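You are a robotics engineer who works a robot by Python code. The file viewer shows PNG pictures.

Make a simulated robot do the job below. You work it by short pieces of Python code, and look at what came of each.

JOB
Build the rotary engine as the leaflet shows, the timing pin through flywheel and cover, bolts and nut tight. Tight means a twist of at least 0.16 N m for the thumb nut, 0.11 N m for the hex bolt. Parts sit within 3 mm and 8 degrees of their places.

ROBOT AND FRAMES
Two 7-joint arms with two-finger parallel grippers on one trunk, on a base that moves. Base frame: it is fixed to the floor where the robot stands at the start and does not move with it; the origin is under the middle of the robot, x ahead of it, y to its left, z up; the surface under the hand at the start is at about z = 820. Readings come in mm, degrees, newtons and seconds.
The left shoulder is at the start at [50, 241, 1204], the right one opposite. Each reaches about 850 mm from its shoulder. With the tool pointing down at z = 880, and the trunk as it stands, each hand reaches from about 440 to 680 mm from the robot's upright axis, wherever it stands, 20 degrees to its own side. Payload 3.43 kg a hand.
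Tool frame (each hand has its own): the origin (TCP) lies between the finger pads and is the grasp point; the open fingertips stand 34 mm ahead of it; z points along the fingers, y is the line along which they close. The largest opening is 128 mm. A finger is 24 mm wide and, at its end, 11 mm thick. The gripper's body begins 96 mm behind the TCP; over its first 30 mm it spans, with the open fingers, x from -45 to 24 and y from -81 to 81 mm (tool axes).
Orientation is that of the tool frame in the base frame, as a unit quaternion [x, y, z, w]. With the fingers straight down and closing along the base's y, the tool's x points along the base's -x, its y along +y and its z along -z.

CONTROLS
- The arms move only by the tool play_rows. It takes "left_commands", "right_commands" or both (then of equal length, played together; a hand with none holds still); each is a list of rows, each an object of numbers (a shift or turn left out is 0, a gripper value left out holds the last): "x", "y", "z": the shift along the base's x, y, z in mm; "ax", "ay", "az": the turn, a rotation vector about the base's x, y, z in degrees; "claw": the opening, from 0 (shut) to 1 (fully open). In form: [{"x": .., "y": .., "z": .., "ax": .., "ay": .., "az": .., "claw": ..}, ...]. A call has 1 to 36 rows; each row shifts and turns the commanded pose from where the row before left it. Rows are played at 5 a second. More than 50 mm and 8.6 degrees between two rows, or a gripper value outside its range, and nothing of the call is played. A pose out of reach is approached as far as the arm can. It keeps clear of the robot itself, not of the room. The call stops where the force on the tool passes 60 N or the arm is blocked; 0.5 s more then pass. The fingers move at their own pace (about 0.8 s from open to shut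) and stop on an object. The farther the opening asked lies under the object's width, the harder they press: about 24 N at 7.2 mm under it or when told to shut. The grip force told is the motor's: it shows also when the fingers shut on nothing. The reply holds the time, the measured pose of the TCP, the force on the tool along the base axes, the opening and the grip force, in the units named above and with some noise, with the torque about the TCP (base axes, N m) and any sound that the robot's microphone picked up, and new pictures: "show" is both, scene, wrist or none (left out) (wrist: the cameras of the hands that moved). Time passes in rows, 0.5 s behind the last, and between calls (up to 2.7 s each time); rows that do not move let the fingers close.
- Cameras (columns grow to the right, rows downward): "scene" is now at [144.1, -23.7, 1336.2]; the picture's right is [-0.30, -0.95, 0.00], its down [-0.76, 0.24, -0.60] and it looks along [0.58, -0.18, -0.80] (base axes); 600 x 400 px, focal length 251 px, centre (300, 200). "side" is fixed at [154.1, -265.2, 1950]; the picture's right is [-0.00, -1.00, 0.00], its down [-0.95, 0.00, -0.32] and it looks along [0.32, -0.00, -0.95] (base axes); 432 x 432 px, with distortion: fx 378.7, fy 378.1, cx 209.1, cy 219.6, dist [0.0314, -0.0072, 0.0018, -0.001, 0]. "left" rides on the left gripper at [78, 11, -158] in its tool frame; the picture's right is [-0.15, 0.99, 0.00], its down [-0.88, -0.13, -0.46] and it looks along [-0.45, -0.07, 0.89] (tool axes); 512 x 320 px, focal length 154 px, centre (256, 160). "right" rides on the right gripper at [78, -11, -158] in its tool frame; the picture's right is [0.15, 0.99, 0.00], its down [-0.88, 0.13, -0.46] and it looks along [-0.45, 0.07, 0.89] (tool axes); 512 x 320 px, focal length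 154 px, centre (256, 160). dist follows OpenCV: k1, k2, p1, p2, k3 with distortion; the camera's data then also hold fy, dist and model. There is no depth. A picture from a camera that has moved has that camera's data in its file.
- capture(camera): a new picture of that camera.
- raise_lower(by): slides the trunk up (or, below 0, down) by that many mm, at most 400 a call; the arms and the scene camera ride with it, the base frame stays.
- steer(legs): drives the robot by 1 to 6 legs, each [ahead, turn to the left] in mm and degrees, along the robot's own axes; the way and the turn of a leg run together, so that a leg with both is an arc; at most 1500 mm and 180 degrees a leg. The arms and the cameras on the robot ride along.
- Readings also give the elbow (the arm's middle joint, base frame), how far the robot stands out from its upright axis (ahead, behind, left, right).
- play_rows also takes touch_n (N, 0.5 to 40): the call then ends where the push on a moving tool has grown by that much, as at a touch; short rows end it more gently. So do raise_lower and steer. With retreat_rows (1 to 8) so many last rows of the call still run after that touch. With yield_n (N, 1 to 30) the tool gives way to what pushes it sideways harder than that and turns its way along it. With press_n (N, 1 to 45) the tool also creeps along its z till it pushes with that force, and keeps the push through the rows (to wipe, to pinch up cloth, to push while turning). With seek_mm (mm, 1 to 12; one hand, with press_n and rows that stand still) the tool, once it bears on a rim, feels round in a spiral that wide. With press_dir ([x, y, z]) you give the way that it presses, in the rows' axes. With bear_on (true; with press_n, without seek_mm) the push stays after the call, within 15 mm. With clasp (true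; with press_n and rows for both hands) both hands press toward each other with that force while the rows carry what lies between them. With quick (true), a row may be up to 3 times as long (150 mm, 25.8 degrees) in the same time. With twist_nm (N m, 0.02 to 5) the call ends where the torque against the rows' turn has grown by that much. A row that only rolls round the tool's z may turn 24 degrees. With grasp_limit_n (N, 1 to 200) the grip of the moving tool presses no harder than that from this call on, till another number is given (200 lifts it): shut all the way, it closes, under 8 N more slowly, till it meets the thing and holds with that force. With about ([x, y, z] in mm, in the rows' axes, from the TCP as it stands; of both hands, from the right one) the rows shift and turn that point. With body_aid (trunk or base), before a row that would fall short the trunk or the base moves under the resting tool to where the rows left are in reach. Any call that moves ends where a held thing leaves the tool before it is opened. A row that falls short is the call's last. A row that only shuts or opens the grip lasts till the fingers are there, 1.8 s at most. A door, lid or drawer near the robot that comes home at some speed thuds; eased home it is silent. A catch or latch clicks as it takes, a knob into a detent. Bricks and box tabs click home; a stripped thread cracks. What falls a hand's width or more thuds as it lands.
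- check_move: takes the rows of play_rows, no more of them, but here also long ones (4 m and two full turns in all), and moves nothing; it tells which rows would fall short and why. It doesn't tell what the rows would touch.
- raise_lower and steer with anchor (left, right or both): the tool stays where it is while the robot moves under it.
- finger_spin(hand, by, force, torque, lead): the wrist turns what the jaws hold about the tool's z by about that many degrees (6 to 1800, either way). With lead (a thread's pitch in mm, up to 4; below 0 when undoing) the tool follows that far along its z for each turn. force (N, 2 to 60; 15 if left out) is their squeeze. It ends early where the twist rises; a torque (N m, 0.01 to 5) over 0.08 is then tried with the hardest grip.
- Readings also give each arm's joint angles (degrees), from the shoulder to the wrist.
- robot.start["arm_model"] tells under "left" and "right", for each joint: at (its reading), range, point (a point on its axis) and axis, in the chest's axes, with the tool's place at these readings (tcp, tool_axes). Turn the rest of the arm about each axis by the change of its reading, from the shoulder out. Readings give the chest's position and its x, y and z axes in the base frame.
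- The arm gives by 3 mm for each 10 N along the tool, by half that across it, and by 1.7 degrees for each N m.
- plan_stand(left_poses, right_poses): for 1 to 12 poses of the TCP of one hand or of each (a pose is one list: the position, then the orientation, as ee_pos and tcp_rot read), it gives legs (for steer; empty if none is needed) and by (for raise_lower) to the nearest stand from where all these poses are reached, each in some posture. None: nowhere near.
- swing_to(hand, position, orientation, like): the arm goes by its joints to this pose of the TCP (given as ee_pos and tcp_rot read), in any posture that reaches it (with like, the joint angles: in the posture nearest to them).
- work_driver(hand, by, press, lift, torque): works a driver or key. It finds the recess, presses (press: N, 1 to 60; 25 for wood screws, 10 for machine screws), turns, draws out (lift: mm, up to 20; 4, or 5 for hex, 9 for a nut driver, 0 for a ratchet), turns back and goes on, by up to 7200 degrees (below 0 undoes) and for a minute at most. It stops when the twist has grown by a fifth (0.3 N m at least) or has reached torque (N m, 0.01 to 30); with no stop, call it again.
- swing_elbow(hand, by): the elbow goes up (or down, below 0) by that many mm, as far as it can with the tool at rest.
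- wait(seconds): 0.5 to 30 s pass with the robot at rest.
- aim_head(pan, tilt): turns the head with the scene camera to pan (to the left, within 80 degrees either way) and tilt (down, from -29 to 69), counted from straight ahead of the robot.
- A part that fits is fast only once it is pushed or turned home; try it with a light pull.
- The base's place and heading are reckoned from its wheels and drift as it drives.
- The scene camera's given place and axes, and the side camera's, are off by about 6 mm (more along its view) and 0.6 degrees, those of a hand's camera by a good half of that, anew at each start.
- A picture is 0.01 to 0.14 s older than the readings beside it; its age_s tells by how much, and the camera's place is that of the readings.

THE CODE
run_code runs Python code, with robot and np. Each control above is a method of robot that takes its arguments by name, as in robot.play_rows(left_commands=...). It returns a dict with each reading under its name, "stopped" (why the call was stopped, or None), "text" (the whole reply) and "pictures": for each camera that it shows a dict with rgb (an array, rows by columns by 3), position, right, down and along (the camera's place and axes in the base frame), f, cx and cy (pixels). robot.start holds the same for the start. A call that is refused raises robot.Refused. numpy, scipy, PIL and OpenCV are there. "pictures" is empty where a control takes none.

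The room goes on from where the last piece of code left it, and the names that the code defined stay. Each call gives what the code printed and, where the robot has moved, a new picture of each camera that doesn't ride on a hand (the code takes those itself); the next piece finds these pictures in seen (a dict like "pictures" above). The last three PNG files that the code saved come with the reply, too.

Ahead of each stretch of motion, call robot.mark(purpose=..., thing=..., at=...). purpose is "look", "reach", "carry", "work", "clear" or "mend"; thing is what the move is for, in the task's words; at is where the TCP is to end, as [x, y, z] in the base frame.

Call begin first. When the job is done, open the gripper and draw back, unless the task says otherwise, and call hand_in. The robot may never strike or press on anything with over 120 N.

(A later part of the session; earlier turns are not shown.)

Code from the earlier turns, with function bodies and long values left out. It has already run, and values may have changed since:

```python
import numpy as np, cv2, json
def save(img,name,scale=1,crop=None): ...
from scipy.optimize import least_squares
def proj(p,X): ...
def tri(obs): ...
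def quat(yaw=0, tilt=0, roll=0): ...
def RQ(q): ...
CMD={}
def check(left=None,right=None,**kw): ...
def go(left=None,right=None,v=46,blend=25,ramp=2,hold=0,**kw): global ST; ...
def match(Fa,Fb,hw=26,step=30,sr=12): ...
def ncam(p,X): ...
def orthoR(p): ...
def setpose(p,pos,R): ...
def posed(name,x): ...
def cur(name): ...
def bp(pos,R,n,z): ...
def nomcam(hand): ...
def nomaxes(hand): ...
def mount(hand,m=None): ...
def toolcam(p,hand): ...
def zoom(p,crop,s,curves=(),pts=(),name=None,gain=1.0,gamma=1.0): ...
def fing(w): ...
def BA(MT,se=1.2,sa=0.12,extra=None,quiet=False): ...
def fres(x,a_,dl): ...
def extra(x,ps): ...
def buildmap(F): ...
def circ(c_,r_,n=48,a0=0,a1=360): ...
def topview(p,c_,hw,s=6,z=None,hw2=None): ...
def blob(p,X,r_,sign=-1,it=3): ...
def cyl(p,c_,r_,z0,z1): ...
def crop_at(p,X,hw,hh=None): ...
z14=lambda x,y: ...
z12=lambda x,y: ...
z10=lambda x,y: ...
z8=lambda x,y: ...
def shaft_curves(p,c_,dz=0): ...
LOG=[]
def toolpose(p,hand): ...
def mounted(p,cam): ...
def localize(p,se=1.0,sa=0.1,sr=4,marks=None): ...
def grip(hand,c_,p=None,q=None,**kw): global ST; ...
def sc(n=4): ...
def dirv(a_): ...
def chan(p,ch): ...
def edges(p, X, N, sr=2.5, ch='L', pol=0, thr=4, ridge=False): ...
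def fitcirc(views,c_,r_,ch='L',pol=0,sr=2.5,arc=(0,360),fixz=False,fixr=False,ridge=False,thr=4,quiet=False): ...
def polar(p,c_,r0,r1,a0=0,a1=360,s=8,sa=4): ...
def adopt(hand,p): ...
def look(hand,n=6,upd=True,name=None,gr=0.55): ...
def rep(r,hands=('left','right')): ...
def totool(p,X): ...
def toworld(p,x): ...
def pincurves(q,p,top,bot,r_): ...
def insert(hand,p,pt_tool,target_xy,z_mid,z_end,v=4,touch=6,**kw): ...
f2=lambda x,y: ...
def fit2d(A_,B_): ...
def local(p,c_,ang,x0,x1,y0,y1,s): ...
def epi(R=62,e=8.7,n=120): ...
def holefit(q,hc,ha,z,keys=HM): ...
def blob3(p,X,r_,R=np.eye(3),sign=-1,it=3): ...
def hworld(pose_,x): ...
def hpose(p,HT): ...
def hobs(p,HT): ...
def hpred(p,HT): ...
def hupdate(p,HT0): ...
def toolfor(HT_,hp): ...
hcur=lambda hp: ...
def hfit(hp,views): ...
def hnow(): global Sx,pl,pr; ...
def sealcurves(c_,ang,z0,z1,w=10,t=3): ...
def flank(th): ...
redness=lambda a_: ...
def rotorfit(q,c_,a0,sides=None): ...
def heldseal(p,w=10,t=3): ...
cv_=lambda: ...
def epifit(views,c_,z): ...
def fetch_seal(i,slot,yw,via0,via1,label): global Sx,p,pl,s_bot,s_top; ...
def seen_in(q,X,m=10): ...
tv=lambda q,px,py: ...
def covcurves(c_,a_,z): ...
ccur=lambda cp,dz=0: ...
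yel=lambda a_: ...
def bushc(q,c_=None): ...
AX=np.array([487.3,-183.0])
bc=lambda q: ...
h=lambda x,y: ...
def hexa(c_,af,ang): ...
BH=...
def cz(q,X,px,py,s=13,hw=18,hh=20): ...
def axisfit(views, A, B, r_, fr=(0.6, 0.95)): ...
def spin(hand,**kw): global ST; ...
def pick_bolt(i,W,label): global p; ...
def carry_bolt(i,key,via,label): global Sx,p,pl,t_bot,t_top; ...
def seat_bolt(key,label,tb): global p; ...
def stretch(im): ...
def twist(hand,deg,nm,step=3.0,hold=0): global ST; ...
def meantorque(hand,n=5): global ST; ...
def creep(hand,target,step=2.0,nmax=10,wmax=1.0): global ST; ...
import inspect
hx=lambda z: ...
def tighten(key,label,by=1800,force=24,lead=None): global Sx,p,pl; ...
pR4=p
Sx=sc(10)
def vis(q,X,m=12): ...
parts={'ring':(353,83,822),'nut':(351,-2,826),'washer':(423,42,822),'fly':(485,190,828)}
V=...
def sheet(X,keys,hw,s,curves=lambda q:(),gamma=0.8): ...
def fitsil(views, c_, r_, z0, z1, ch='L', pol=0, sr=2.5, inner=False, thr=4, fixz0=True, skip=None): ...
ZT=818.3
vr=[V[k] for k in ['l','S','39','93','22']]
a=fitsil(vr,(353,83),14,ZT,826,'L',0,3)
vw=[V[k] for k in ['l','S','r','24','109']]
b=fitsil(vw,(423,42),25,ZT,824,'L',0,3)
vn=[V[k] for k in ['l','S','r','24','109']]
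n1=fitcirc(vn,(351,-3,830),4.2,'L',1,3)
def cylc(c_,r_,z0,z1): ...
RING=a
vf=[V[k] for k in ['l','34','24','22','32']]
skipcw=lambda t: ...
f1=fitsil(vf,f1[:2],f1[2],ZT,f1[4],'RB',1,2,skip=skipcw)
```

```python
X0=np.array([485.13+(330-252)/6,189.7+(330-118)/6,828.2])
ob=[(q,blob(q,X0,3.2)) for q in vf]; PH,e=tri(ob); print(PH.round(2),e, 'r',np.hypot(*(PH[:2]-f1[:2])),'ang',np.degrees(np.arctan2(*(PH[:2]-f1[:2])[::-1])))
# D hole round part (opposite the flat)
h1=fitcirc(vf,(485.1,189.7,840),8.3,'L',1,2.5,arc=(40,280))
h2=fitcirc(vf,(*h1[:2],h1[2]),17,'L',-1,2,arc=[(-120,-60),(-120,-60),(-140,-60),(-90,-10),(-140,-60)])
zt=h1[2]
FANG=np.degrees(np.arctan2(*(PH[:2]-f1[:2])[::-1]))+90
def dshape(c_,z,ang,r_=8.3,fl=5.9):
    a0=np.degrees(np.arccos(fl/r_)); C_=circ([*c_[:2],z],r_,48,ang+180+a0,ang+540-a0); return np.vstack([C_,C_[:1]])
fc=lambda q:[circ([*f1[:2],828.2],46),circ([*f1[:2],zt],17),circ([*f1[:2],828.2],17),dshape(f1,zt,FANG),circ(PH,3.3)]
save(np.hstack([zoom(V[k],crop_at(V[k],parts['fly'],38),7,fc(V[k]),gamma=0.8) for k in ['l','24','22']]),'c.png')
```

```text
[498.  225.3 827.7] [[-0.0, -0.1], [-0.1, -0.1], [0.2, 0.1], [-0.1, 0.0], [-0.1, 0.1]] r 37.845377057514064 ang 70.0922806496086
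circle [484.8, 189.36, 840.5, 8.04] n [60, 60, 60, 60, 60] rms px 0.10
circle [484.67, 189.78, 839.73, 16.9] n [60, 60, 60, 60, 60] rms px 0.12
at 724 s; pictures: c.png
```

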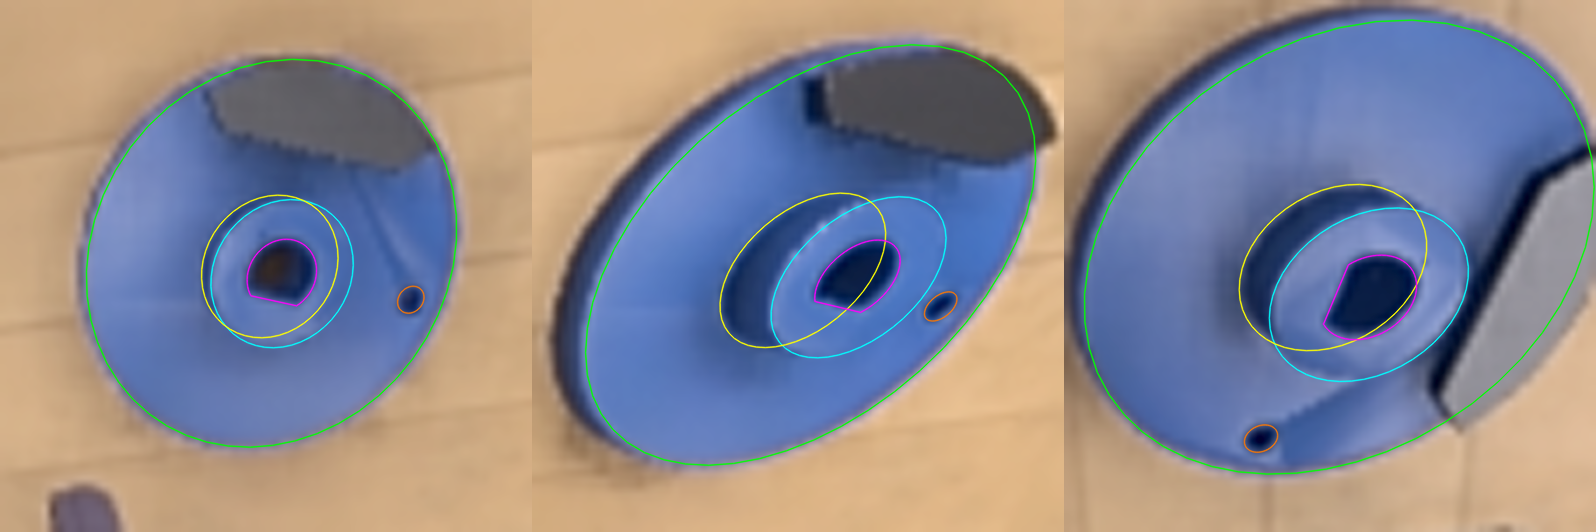

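```python
FLY=np.array([484.95,189.6]); FANG=160.1
Xp=np.array([627.1,-675,880]); seenp=[]; cand=[]
for i,L in enumerate(LOG):
    q=L['p']; key=tuple(np.round(q['position']/15).astype(int))
    if key in seenp: continue
    if vis(q,Xp) and proj(q,Xp)[0][1]<185 and np.linalg.norm(q['position']-Xp)<520: seenp.append(key); cand.append(i); print(i,L['hand'],np.round(q['position']).tolist(),np.round(proj(q,Xp)[0]))
S2=Sx
save(np.hstack([zoom(LOG[i]['p'],crop_at(LOG[i]['p'],[627.1,-675,870],16,32),7,cylc((627.1,-675),7,870,893.3)+[circ([627.1,-675,842.3],3.5)]) for i in cand[-7:]]),'a.png')
```

```text
6 right [736.0, -712.0, 1056.0] [376.  43.]
7 right [735.0, -710.0, 1013.0] [418.  34.]
57 right [518.0, -696.0, 1050.0] [141.  68.]
59 right [517.0, -692.0, 1022.0] [116.  61.]
82 right [641.0, -652.0, 1065.0] [273.  58.]
95 right [641.0, -686.0, 1066.0] [267.  94.]
104 right [639.0, -723.0, 1066.0] [261. 126.]
at 724 s; pictures: a.png
```

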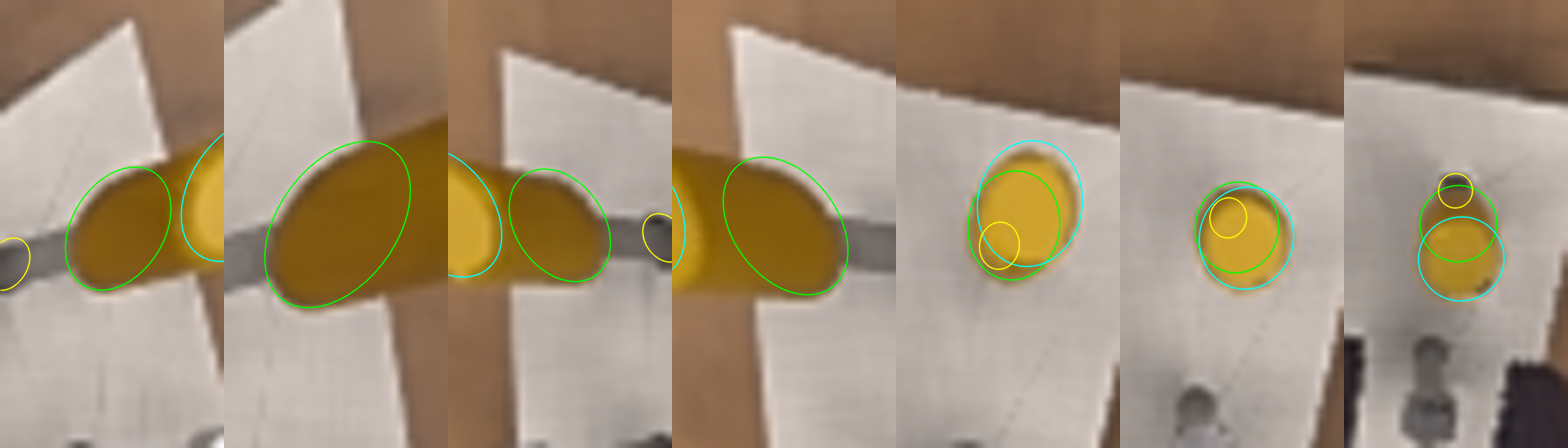

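```python
vp=[LOG[i]['p'] for i in (6,57,59,82,95,104)]
sat=lambda a_:100*(a_[...,0]-a_[...,2])/(a_[...,0]+a_[...,2]+10)
PN=fitsil(vp,(627.1,-674.3),6.5,870,893,sat,-1,2,fixz0=False)
PN=fitsil(vp,PN[:2],PN[2],PN[3],PN[4],'B',1,1.5,fixz0=False)
adopt('right',pR4); CMD['right']['c']=0.127
WL=[([440,95,950],quat(40),0.32),([*RING[:2],905],quat(70),0.32),([*RING[:2],859],None,0.32)]
WR=[([430,-125,962],None,0.2),([425,-200,990],quat(-35),0.2),([460,-330,990],quat(5),0.2),([600,-630,985],quat(80),0.22),([*PN[:2],960],quat(90),0.22),([*PN[:2],912],None,0.22)]
check(left=WL,right=WR)
```

```text
sil x,y,r,z0,z1 [627.07, -674.32, 6.3, 870.8, 892.71] [66, 66, 66, 64, 66, 66] rms 0.27
sil x,y,r,z0,z1 [627.17, -674.28, 6.72, 870.57, 892.75] [63, 62, 65, 64, 66, 60] rms 0.29
rows 22
every row is in reach
at 724 s; pictures: scene, side
```

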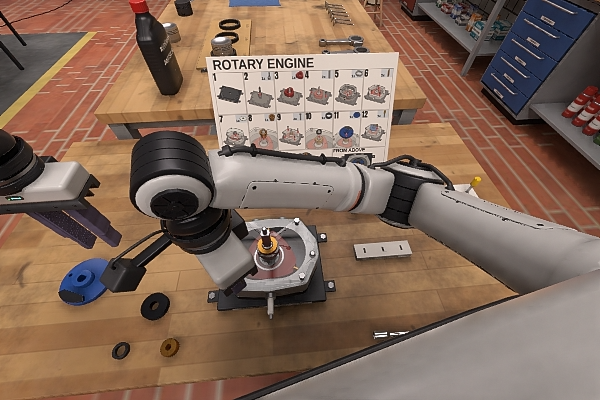

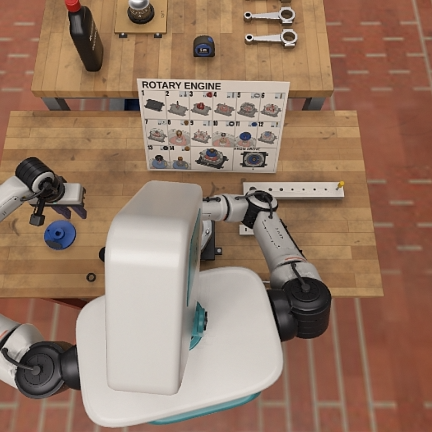

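```python
PIN=np.array([627.1,-674.3])
WR[-2]=([*PIN,960],quat(90),0.22); WR[-1]=([*PIN,911],None,0.22)
robot.mark(purpose='reach',thing='spacer ring (left hand), timing pin (right hand)',at=[*RING[:2],856])
r=go(left=WL,right=WR,v=46,blend=18,ramp=3,hold=1)
p=look('right'); pl=look('left',name='l.png'); Sx=sc(6)
save(np.hstack([zoom(pl,crop_at(pl,[*RING[:2],826],28),12,cylc(RING,13,ZT,826.2)),zoom(p,crop_at(p,[*PIN,885],28),12,cylc(PIN,6.5,870.6,892.7))]),'a.png')
zoom(Sx,crop_at(Sx,[*AX[:2],890],60,50),9,[circ([*BH[k],899.7],5.5) for k in BH]+[circ([*BH['NL'],899.7],5.5)]*2,name='b.png');
```

```text
t 728.6 stopped: None
  left [352.5, 80.6, 859.0] yaw 70.0 lean [0.3 0. ] F [0.0, 1.1, 0.3] T [0.01, 0.01, 0.03] w 40.7 g 0.0 q [75, 68, -102, 136, -113, 76, -51]
  right [627.1, -675.8, 910.6] yaw 90.0 lean [0.1 0.1] F [0.0, 0.1, -0.2] T [0.02, 0.03, -0.05] w 28.1 g 0.0 q [65, 85, -75, 89, 88, -81, -73]
look right TCP [628.94, -676.03, 911.03] yaw 89.97 lean [0.11, 0.04] | vs cmd [1.84, -1.73, 0.03] e [-1.4, -1.6, -0.3] sd [0.25, 0.28, 0.15] 103
look left TCP [351.41, 81.99, 859.39] yaw 70.03 lean [0.18, 0.0] | vs cmd [-1.28, 0.3, 0.39] e [-0.9, 1.3, -0.1] sd [0.09, 0.18, 0.19] 208
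at 729 s; pictures: scene, side, l.png, a.png, b.png
```

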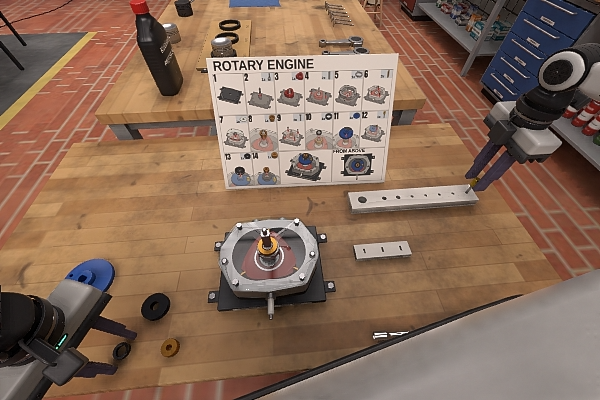

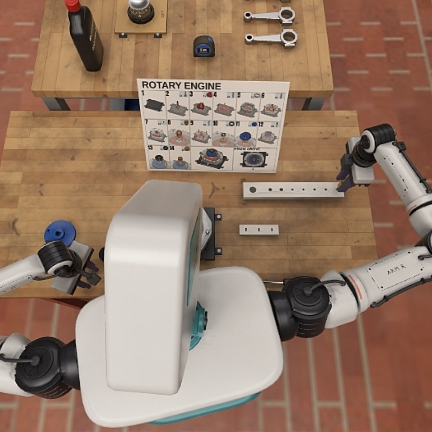

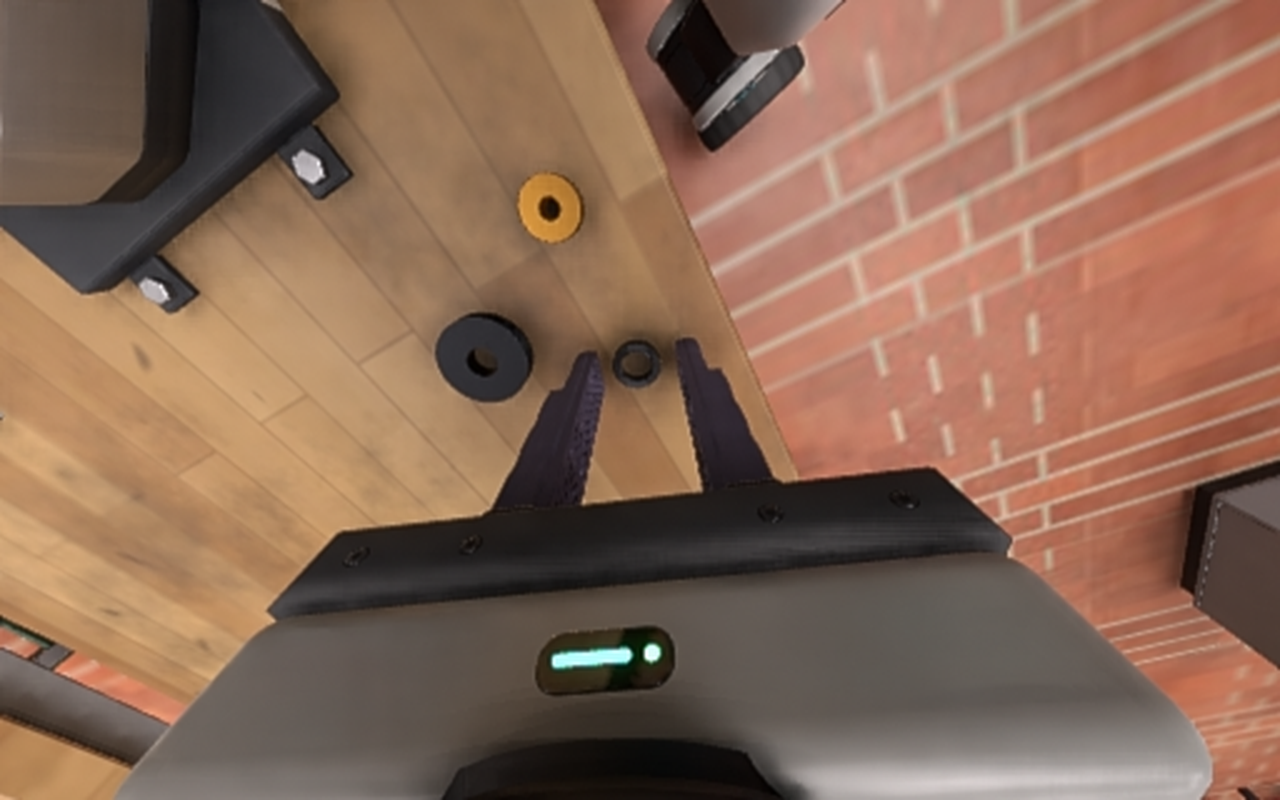

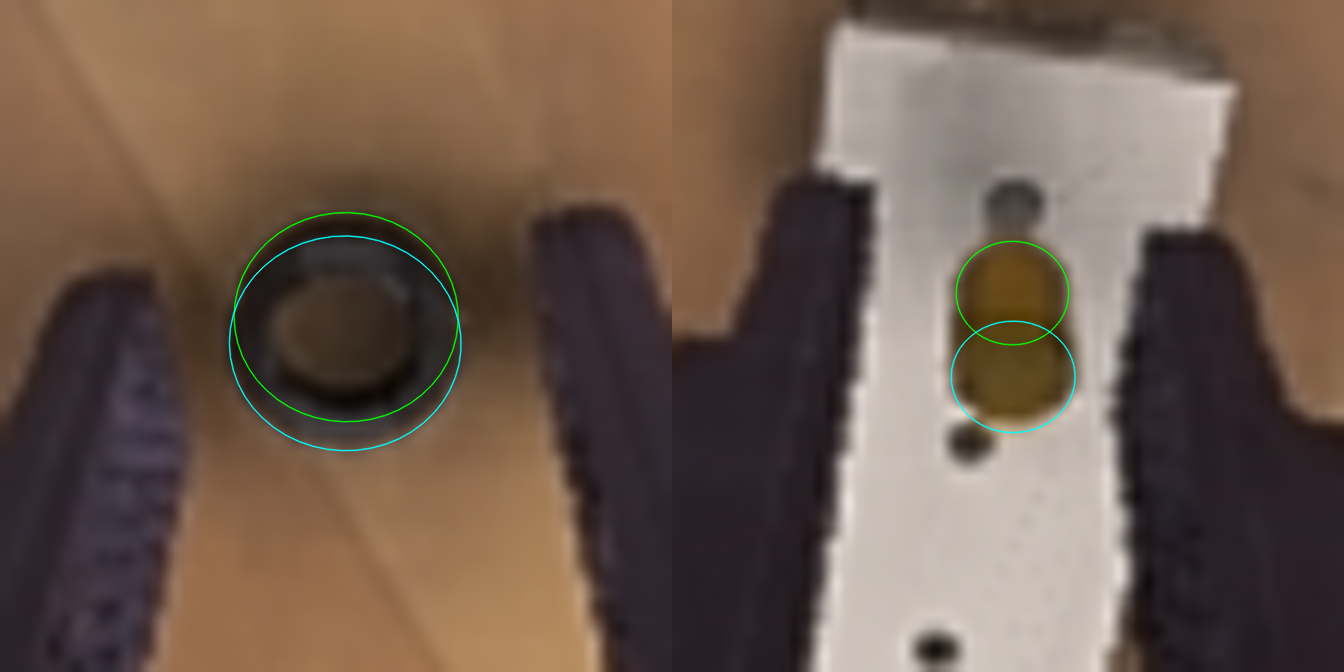

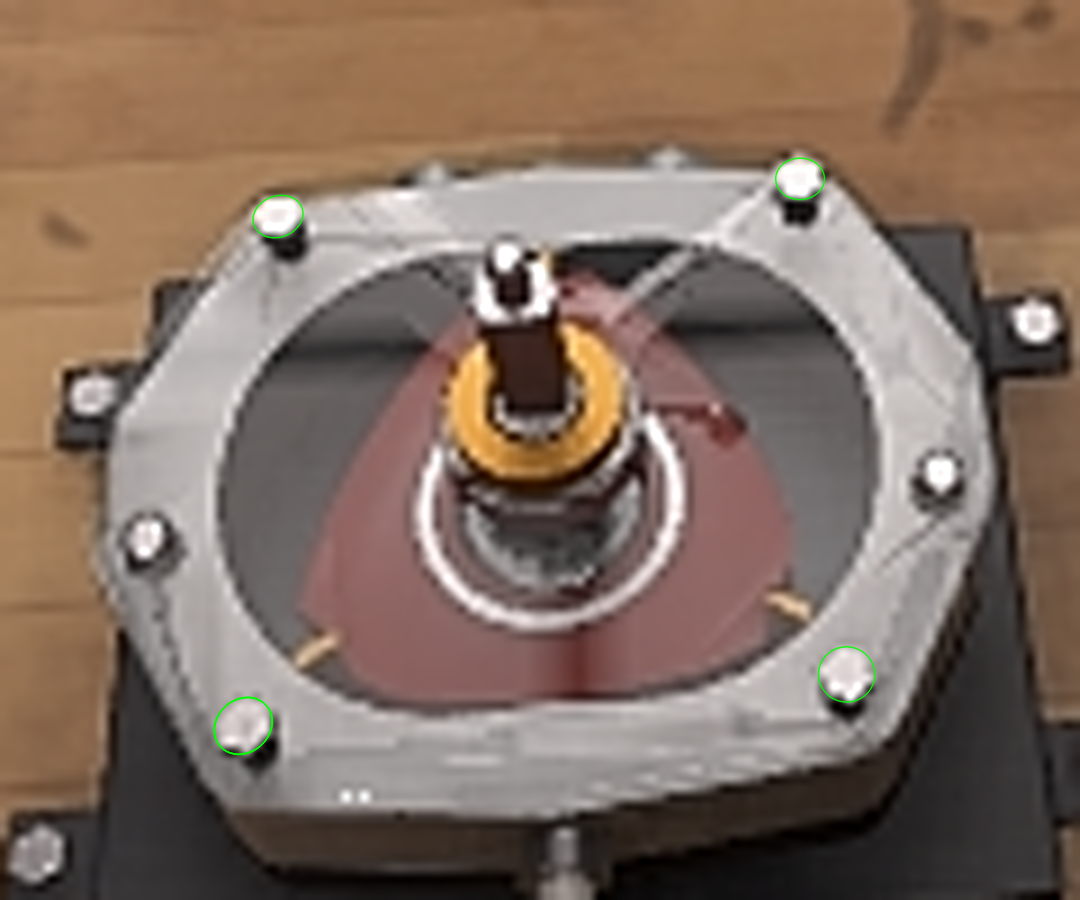

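```python
r=go(left=[([*RING[:2],855.8],quat(70),None)],right=[([*PIN,910.7],quat(90),None)],v=10,ramp=1)
r=robot.play_rows(left_commands=[{'claw':0}],right_commands=[{'claw':0}]); ST=r; rep(r); CMD['left']['c']=CMD['right']['c']=0
p=look('right'); pl=look('left')
vv=fitcirc([pl],(*RING[:2],826.2),13,'L',0,1.5,arc=(200,300))
ring_t=totool(pl,[*RING[:2],ZT]); pin_top=totool(p,[*PIN,892.7]); pin_hb=totool(p,[*PIN,870.6]); print(ring_t,pin_top,pin_hb)
save(np.hstack([zoom(pl,crop_at(pl,[*RING[:2],826],22),15,cylc(RING,13,ZT,826.2)+cylc(RING,8.6,ZT,826.2),gamma=0.6),zoom(p,crop_at(p,[*PIN,885],22),15,cylc(PIN,6.5,870.6,892.7))]),'a.png')
```

```text
t 729.2 stopped: None
  left [354.2, 80.5, 856.2] yaw 70.0 lean [-0.3 -0. ] F [-0.5, 0.0, 0.1] T [-0.03, -0.01, 0.0] w 40.7 g 0.1 q [75, 67, -102, 135, -113, 76, -52]
  right [625.3, -673.8, 911.1] yaw 90.0 lean [0.2 0.2] F [0.3, 0.9, 0.2] T [-0.03, -0.03, -0.01] w 28.1 g 0.2 q [65, 85, -75, 90, 88, -81, -73]
t 729.9 stopped: None
  left [352.7, 80.2, 854.3] yaw 70.0 lean [-0.3 -0. ] F [-0.1, 0.8, 0.2] T [-0.01, -0.04, -0.01] w 24.5 g 23.6 q [75, 67, -102, 135, -113, 76, -52]
  right [625.3, -673.8, 911.1] yaw 90.0 lean [0.2 0.2] F [0.0, 0.7, 0.3] T [-0.01, -0.01, -0.04] w 12.5 g 24.1 q [65, 85, -75, 90, 88, -81, -73]
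look right TCP [626.59, -674.8, 911.15] yaw 89.93 lean [0.26, 0.07] | vs cmd [-0.51, -0.5, 0.45] e [1.1, -1.0, 0.2] sd [0.25, 0.27, 0.15] 106
look left TCP [353.75, 81.78, 855.29] yaw 70.01 lean [-0.29, 0.03] | vs cmd [1.06, 0.09, -0.51] e [-0.7, 0.5, 0.1] sd [0.1, 0.18, 0.19] 197
circle [345.46, 72.27, 826.2, 3.47] n [50] rms px 0.29
[ 0.4  0.8 37. ] [-0.5 -0.4 18.4] [-0.5 -0.3 40.5]
at 730 s; pictures: scene, side, a.png
```

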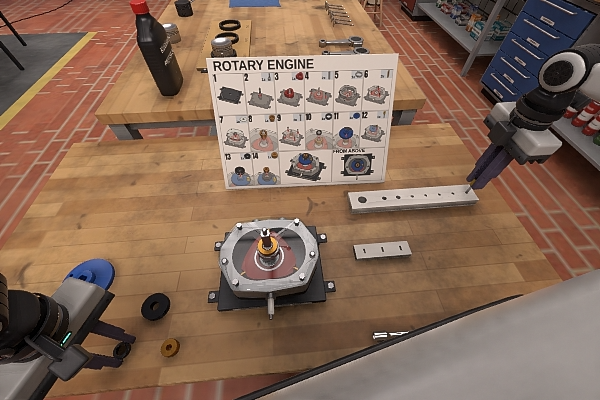

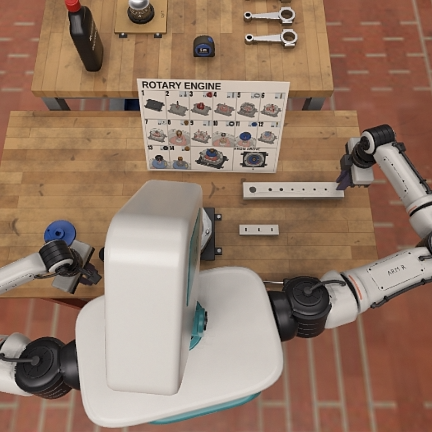

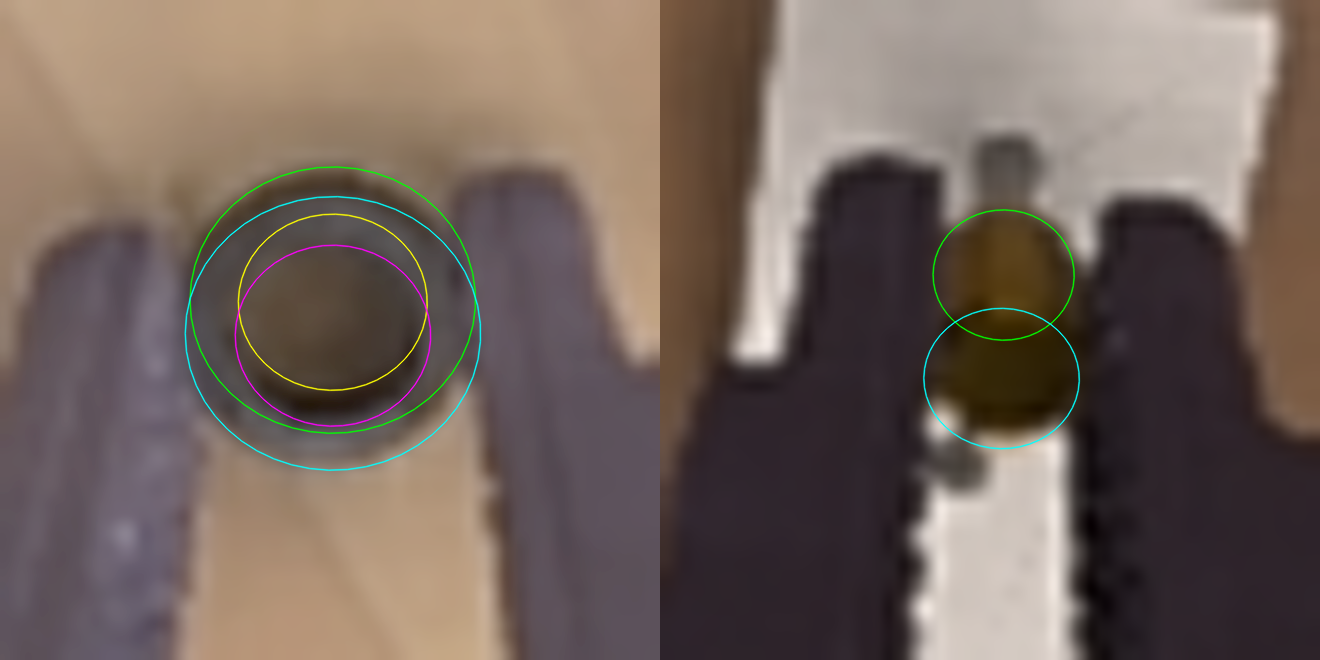

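```python
ring_t[1]=0; pin_top[1]=pin_hb[1]=0
WL=[([*pl['T'][:2],900],None),([400,0,1000],quat(110)),([470,-150,1030],quat(165)),([*AX[:2],1022],quat(170)),([*AX[:2],997],None)]
WR=[([*p['T'][:2],945],None),([*p['T'][:2],965],quat(90)),([510,-410,962],quat(170))]
check(left=WL,right=WR)
robot.mark(purpose='carry',thing='spacer ring',at=[*AX[:2],951])
r=go(left=WL,right=WR,v=36,blend=18,ramp=3,hold=2)
p=look('right',name='r.png'); pl=look('left',name='l.png'); Sx=sc(6)
def ringc(pp,t,r0,r1,h):
    B=toworld(pp,t); return [circ(B,r0),circ(B+[0,0,h],r0),circ(B,r1),circ(B+[0,0,h],r1)]
print(toworld(pl,ring_t))
cv_=lambda q:ringc(pl,ring_t,12.7,8.6,8)+[dshape(AX,956,0,8,5.7),circ([*AX[:2],970.5],4)]
save(np.vstack([np.hstack([zoom(q,crop_at(q,[*AX[:2],960],20,18),13,cv_(q) if k else (),gamma=0.7) for q in (pl,p,Sx)]) for k in(0,1)]),'a.png')
```

```text
rows 17
every row is in reach
t 734.8 stopped: None
  left [488.9, -184.8, 997.7] yaw 169.8 lean [ 0.2 -0. ] F [0.7, 0.7, 0.3] T [-0.02, -0.01, 0.01] w 24.5 g 23.8 q [96, 8, -91, 101, -84, 89, 70]
  right [510.2, -407.2, 961.4] yaw 170.1 lean [ 0.1 -0.1] F [-0.6, -0.1, -0.1] T [0.04, -0.01, -0.02] w 12.5 g 24.3 q [73, 66, -72, 132, 86, -96, -94]
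look right TCP [510.27, -407.43, 961.1] yaw 170.17 lean [0.07, -0.1] | vs cmd [0.27, 2.57, -0.9] e [1.7, -1.3, -0.6] sd [0.21, 0.11, 0.09] 248
look left TCP [488.52, -183.62, 997.45] yaw 169.78 lean [0.15, 0.07] | vs cmd [1.22, -0.62, 0.45] e [1.1, -0.2, 0.4] sd [0.14, 0.08, 0.06] 459
[ 489.  -183.6  960.5]
at 735 s; pictures: scene, side, r.png, l.png, a.png
```

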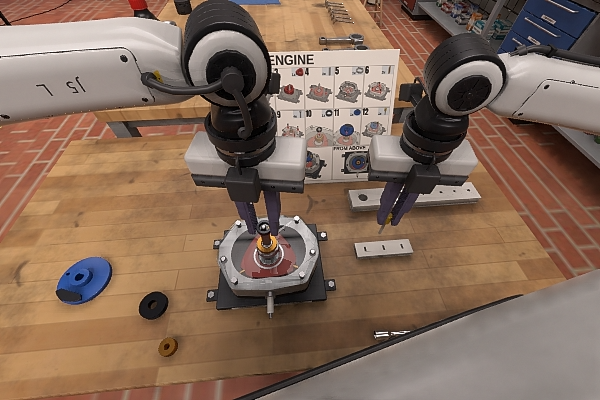

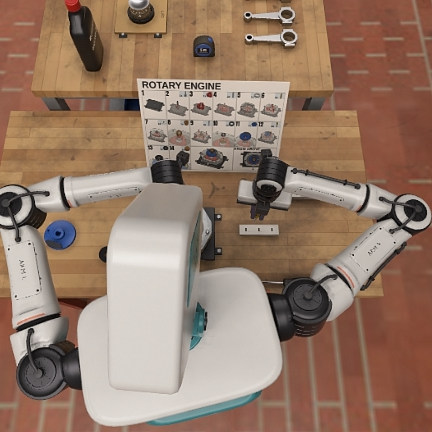

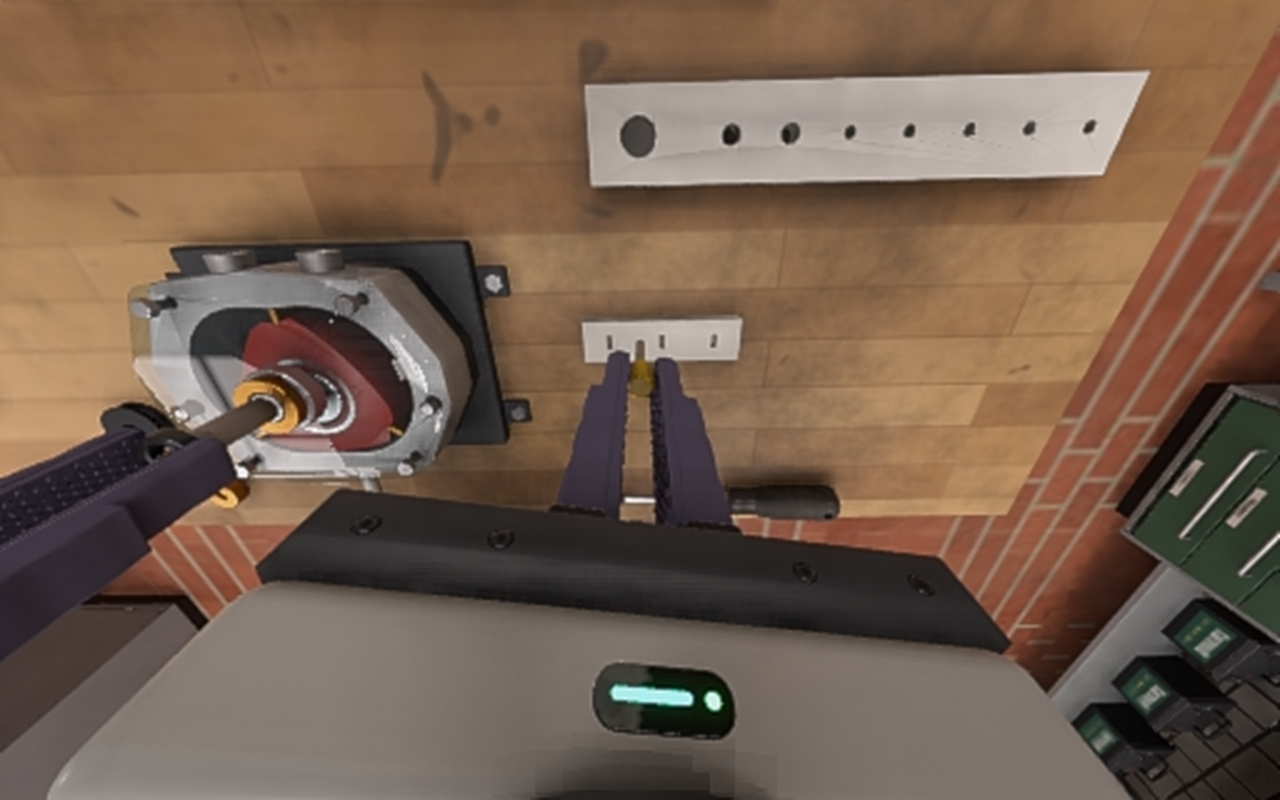

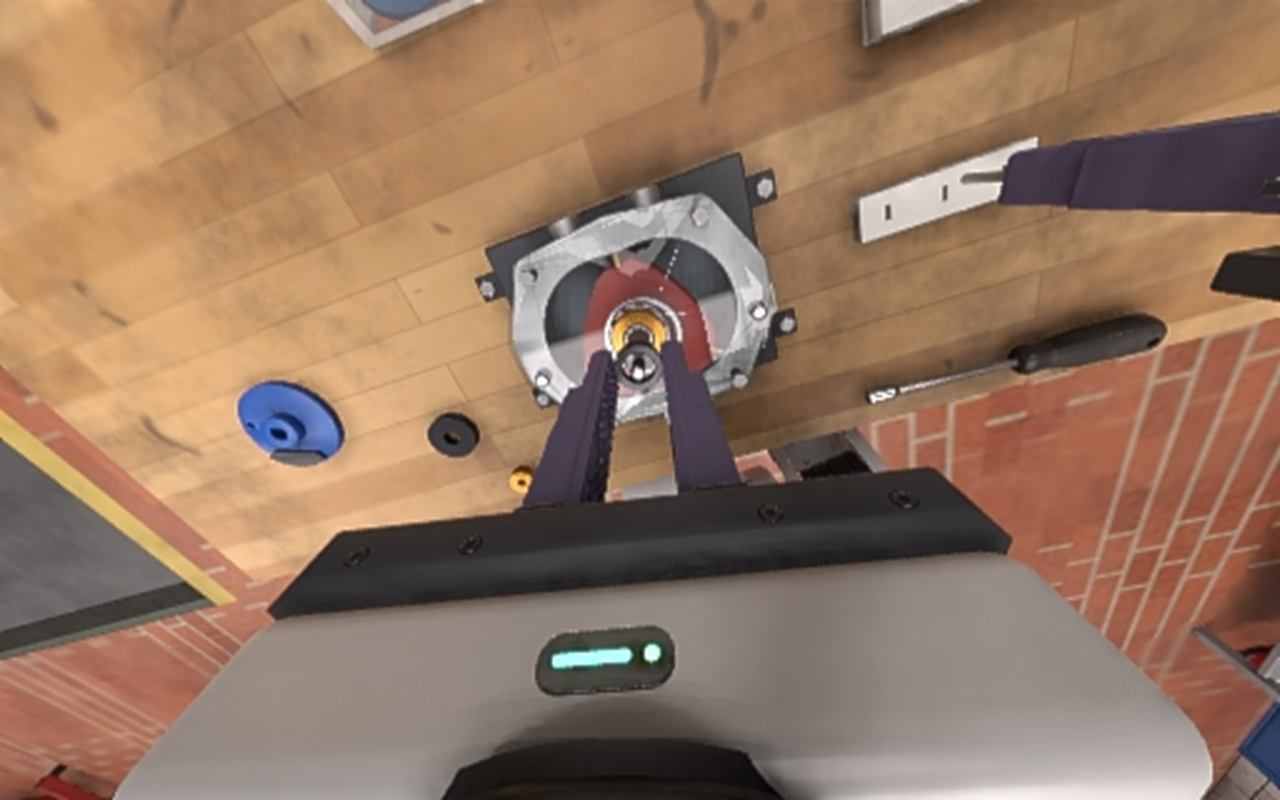

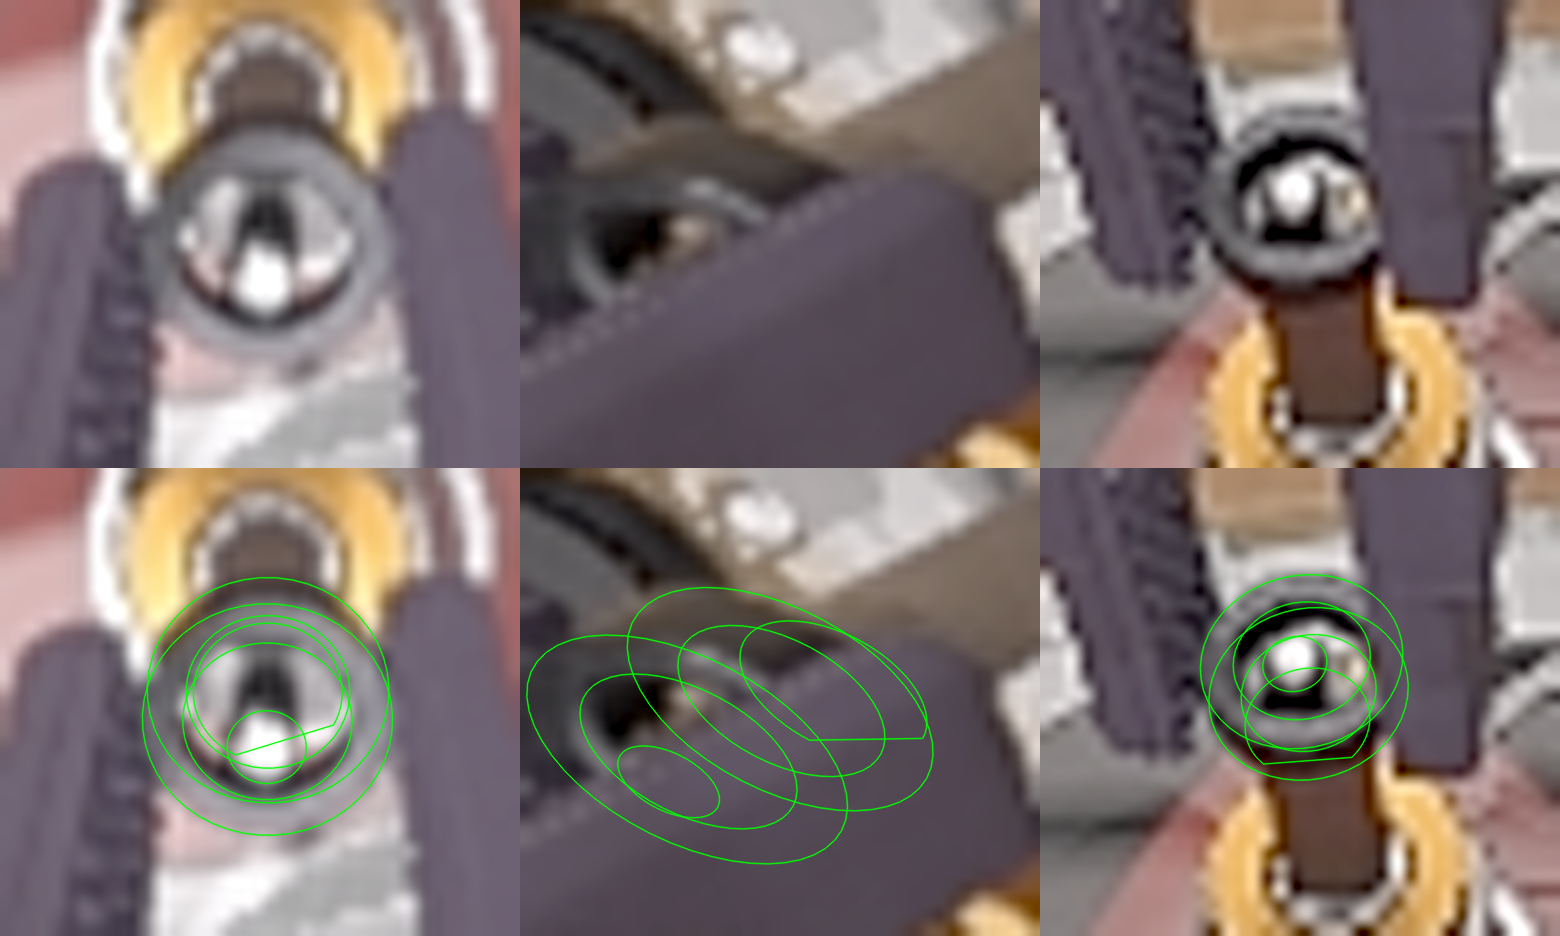

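```python
r=insert('left',pl,ring_t,AX[:2],995.5,945,v=4.5,touch=6)
pl=look('left',upd=False); p=look('right',upd=False); Sx=sc(6); print(toworld(pl,ring_t))
cv_=lambda q:ringc(pl,ring_t,12.7,8.6,8)[:2]+[circ([*AX[:2],912.8],18)]
save(np.vstack([np.hstack([zoom(q,crop_at(q,[*AX[:2],920],20,18),13,cv_(q) if k else (),gamma=0.7) for q in (pl,p,Sx)]) for k in(0,1)]),'a.png')
```

```text
shift [-1.71, 0.64]
t 738.0 stopped: stopped in row 13 (left hand): the force on the tool changed by as much as was asked; the commanded pose now lies on the row's line, as far along as the tool got
  left [486.1, -184.5, 950.7] yaw 170.2 lean [0.1 0.1] F [0.0, 0.7, 1.0] T [0.02, 0.04, 0.01] w 24.5 g 23.8 q [92, 8, -95, 102, -89, 85, 71]
look left TCP [486.79, -183.04, 952.07] yaw 170.26 lean [0.15, 0.07] | vs cmd [0.69, 1.46, 1.37] e [-0.2, 1.0, -0.5] sd [0.13, 0.07, 0.06] 406
look right TCP [510.17, -407.45, 961.05] yaw 170.16 lean [0.01, -0.11] | vs cmd [-0.1, -0.02, -0.05] e [1.9, -1.3, -0.6] sd [0.21, 0.11, 0.09] 245
[ 487.3 -183.1  915.1]
at 738 s; pictures: scene, side, a.png
```

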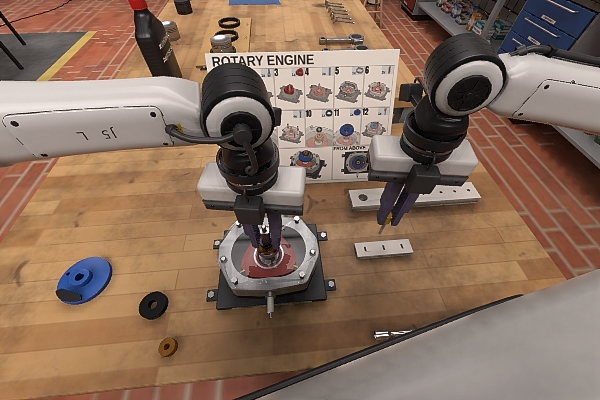

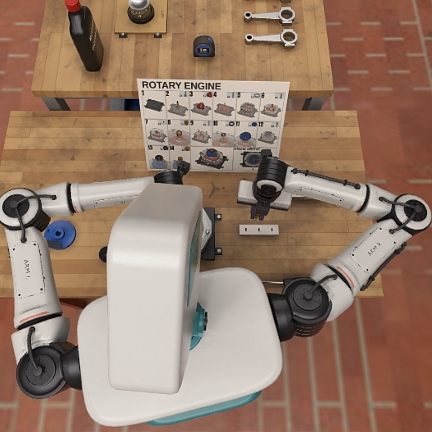

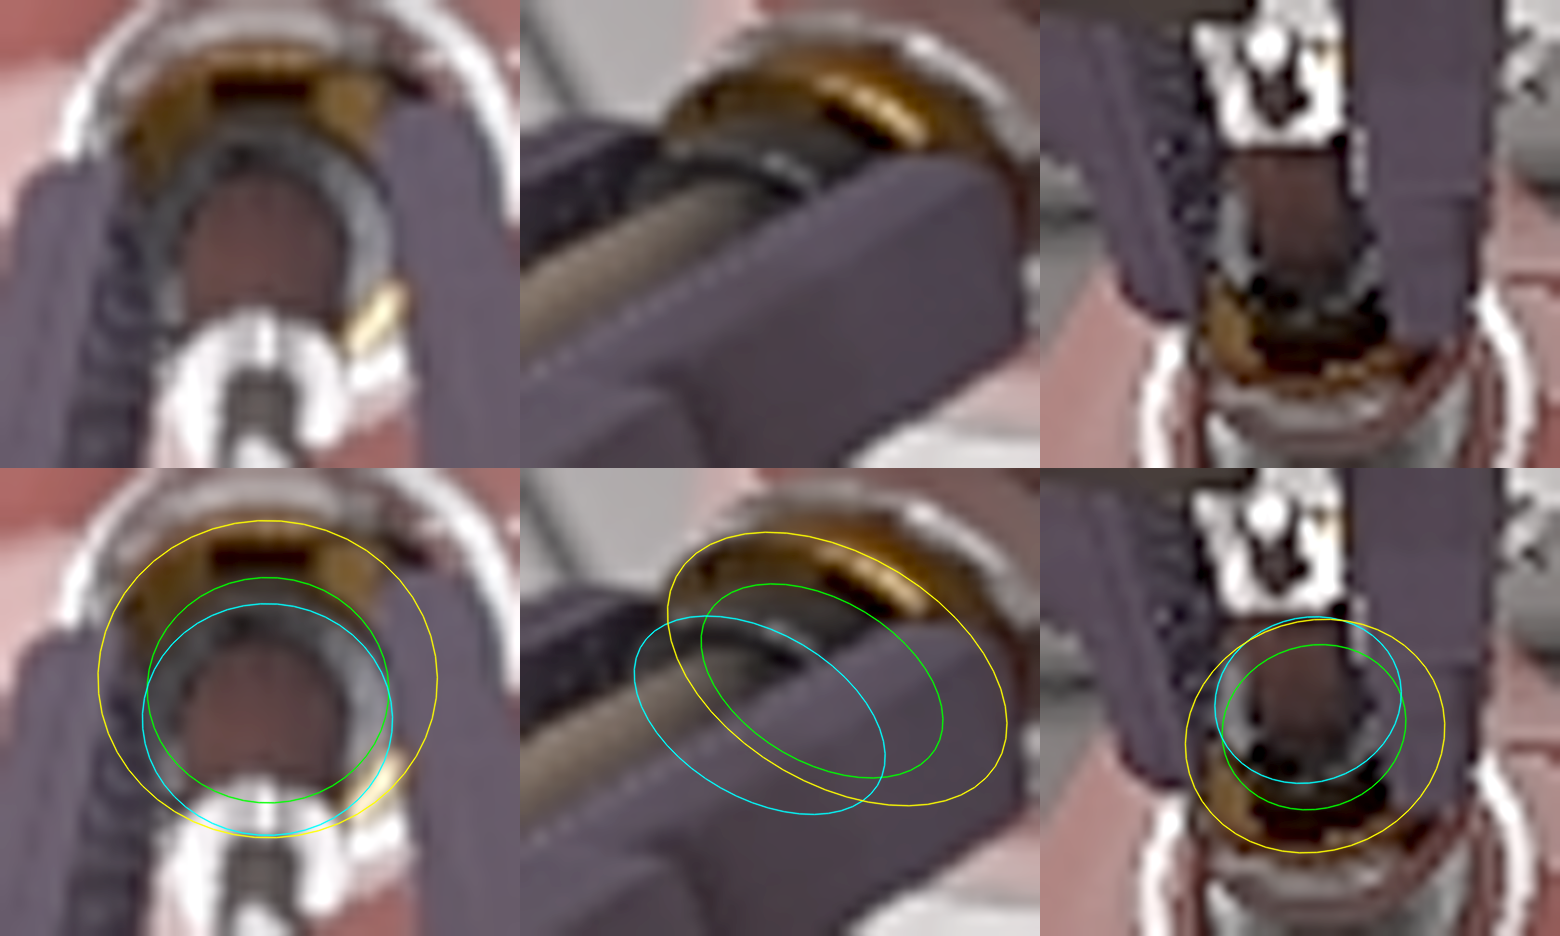

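```python
adopt('left',pl)
robot.mark(purpose='clear',thing='spacer ring',at=[*AX[:2],1015])
r=grip('left',0.3)
robot.mark(purpose='reach',thing='flywheel',at=[*FLY,855.5])
FY=FANG+90
WL=[([*pl['T'][:2],1022],None,0.4),([486,-60,1015],quat(195),0.7),([*FLY,930],quat(FY),0.86),([*FLY,859],None,0.86)]
check(left=WL)
r=go(left=WL,v=44,blend=14,ramp=3,hold=1)
pl=look('left',name='l.png'); p=look('right',upd=False); Sx=sc(6)
fc=lambda q:[circ([*FLY,828.2],46),circ([*FLY,840.3],17),circ([*FLY,828.2],17),dshape(FLY,840.3,FANG),circ(PH,3.3)]
zoom(pl,crop_at(pl,[*FLY,828],52,46),9,fc(pl),gamma=0.8,name='a.png')
cv_=[circ([*AX[:2],915.1],12.7),circ([*AX[:2],923.1],12.7),circ([*AX[:2],912.8],18),dshape(AX,956,0,8,5.7),circ([*AX[:2],970.5],4)]
save(np.vstack([np.hstack([zoom(q,crop_at(q,[*AX[:2],940],32,22),11,cv_ if k else (),gamma=0.7) for q in (p,Sx)]) for k in(0,1)]),'b.png')
```

```text
t 738.8 stopped: None
  left [486.1, -184.4, 950.6] yaw 170.2 lean [0.1 0.1] F [0.7, 0.5, 0.7] T [0.01, 0.05, -0.02] w 38.3 g 0.1 q [92, 8, -95, 102, -89, 85, 71]
rows 16
every row is in reach
t 742.8 stopped: None
  left [484.5, 189.2, 858.3] yaw -110.0 lean [-0.2  0.1] F [0.6, 0.2, 1.4] T [0.0, 0.0, 0.02] w 113.1 g 0.0 q [83, 62, -100, 101, -97, 74, 98]
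look left TCP [484.71, 191.26, 858.3] yaw -110.00 lean [-0.24, 0.03] | vs cmd [-0.24, 1.66, -0.7] e [-0.1, 1.4, -0.3] sd [0.17, 0.19, 0.11] 135
look right TCP [510.22, -407.45, 961.0] yaw 170.16 lean [0.05, -0.1] | vs cmd [-0.05, -0.02, -0.1] e [1.7, -1.3, -0.6] sd [0.18, 0.1, 0.08] 264
at 743 s; pictures: scene, side, l.png, a.png, b.png
```

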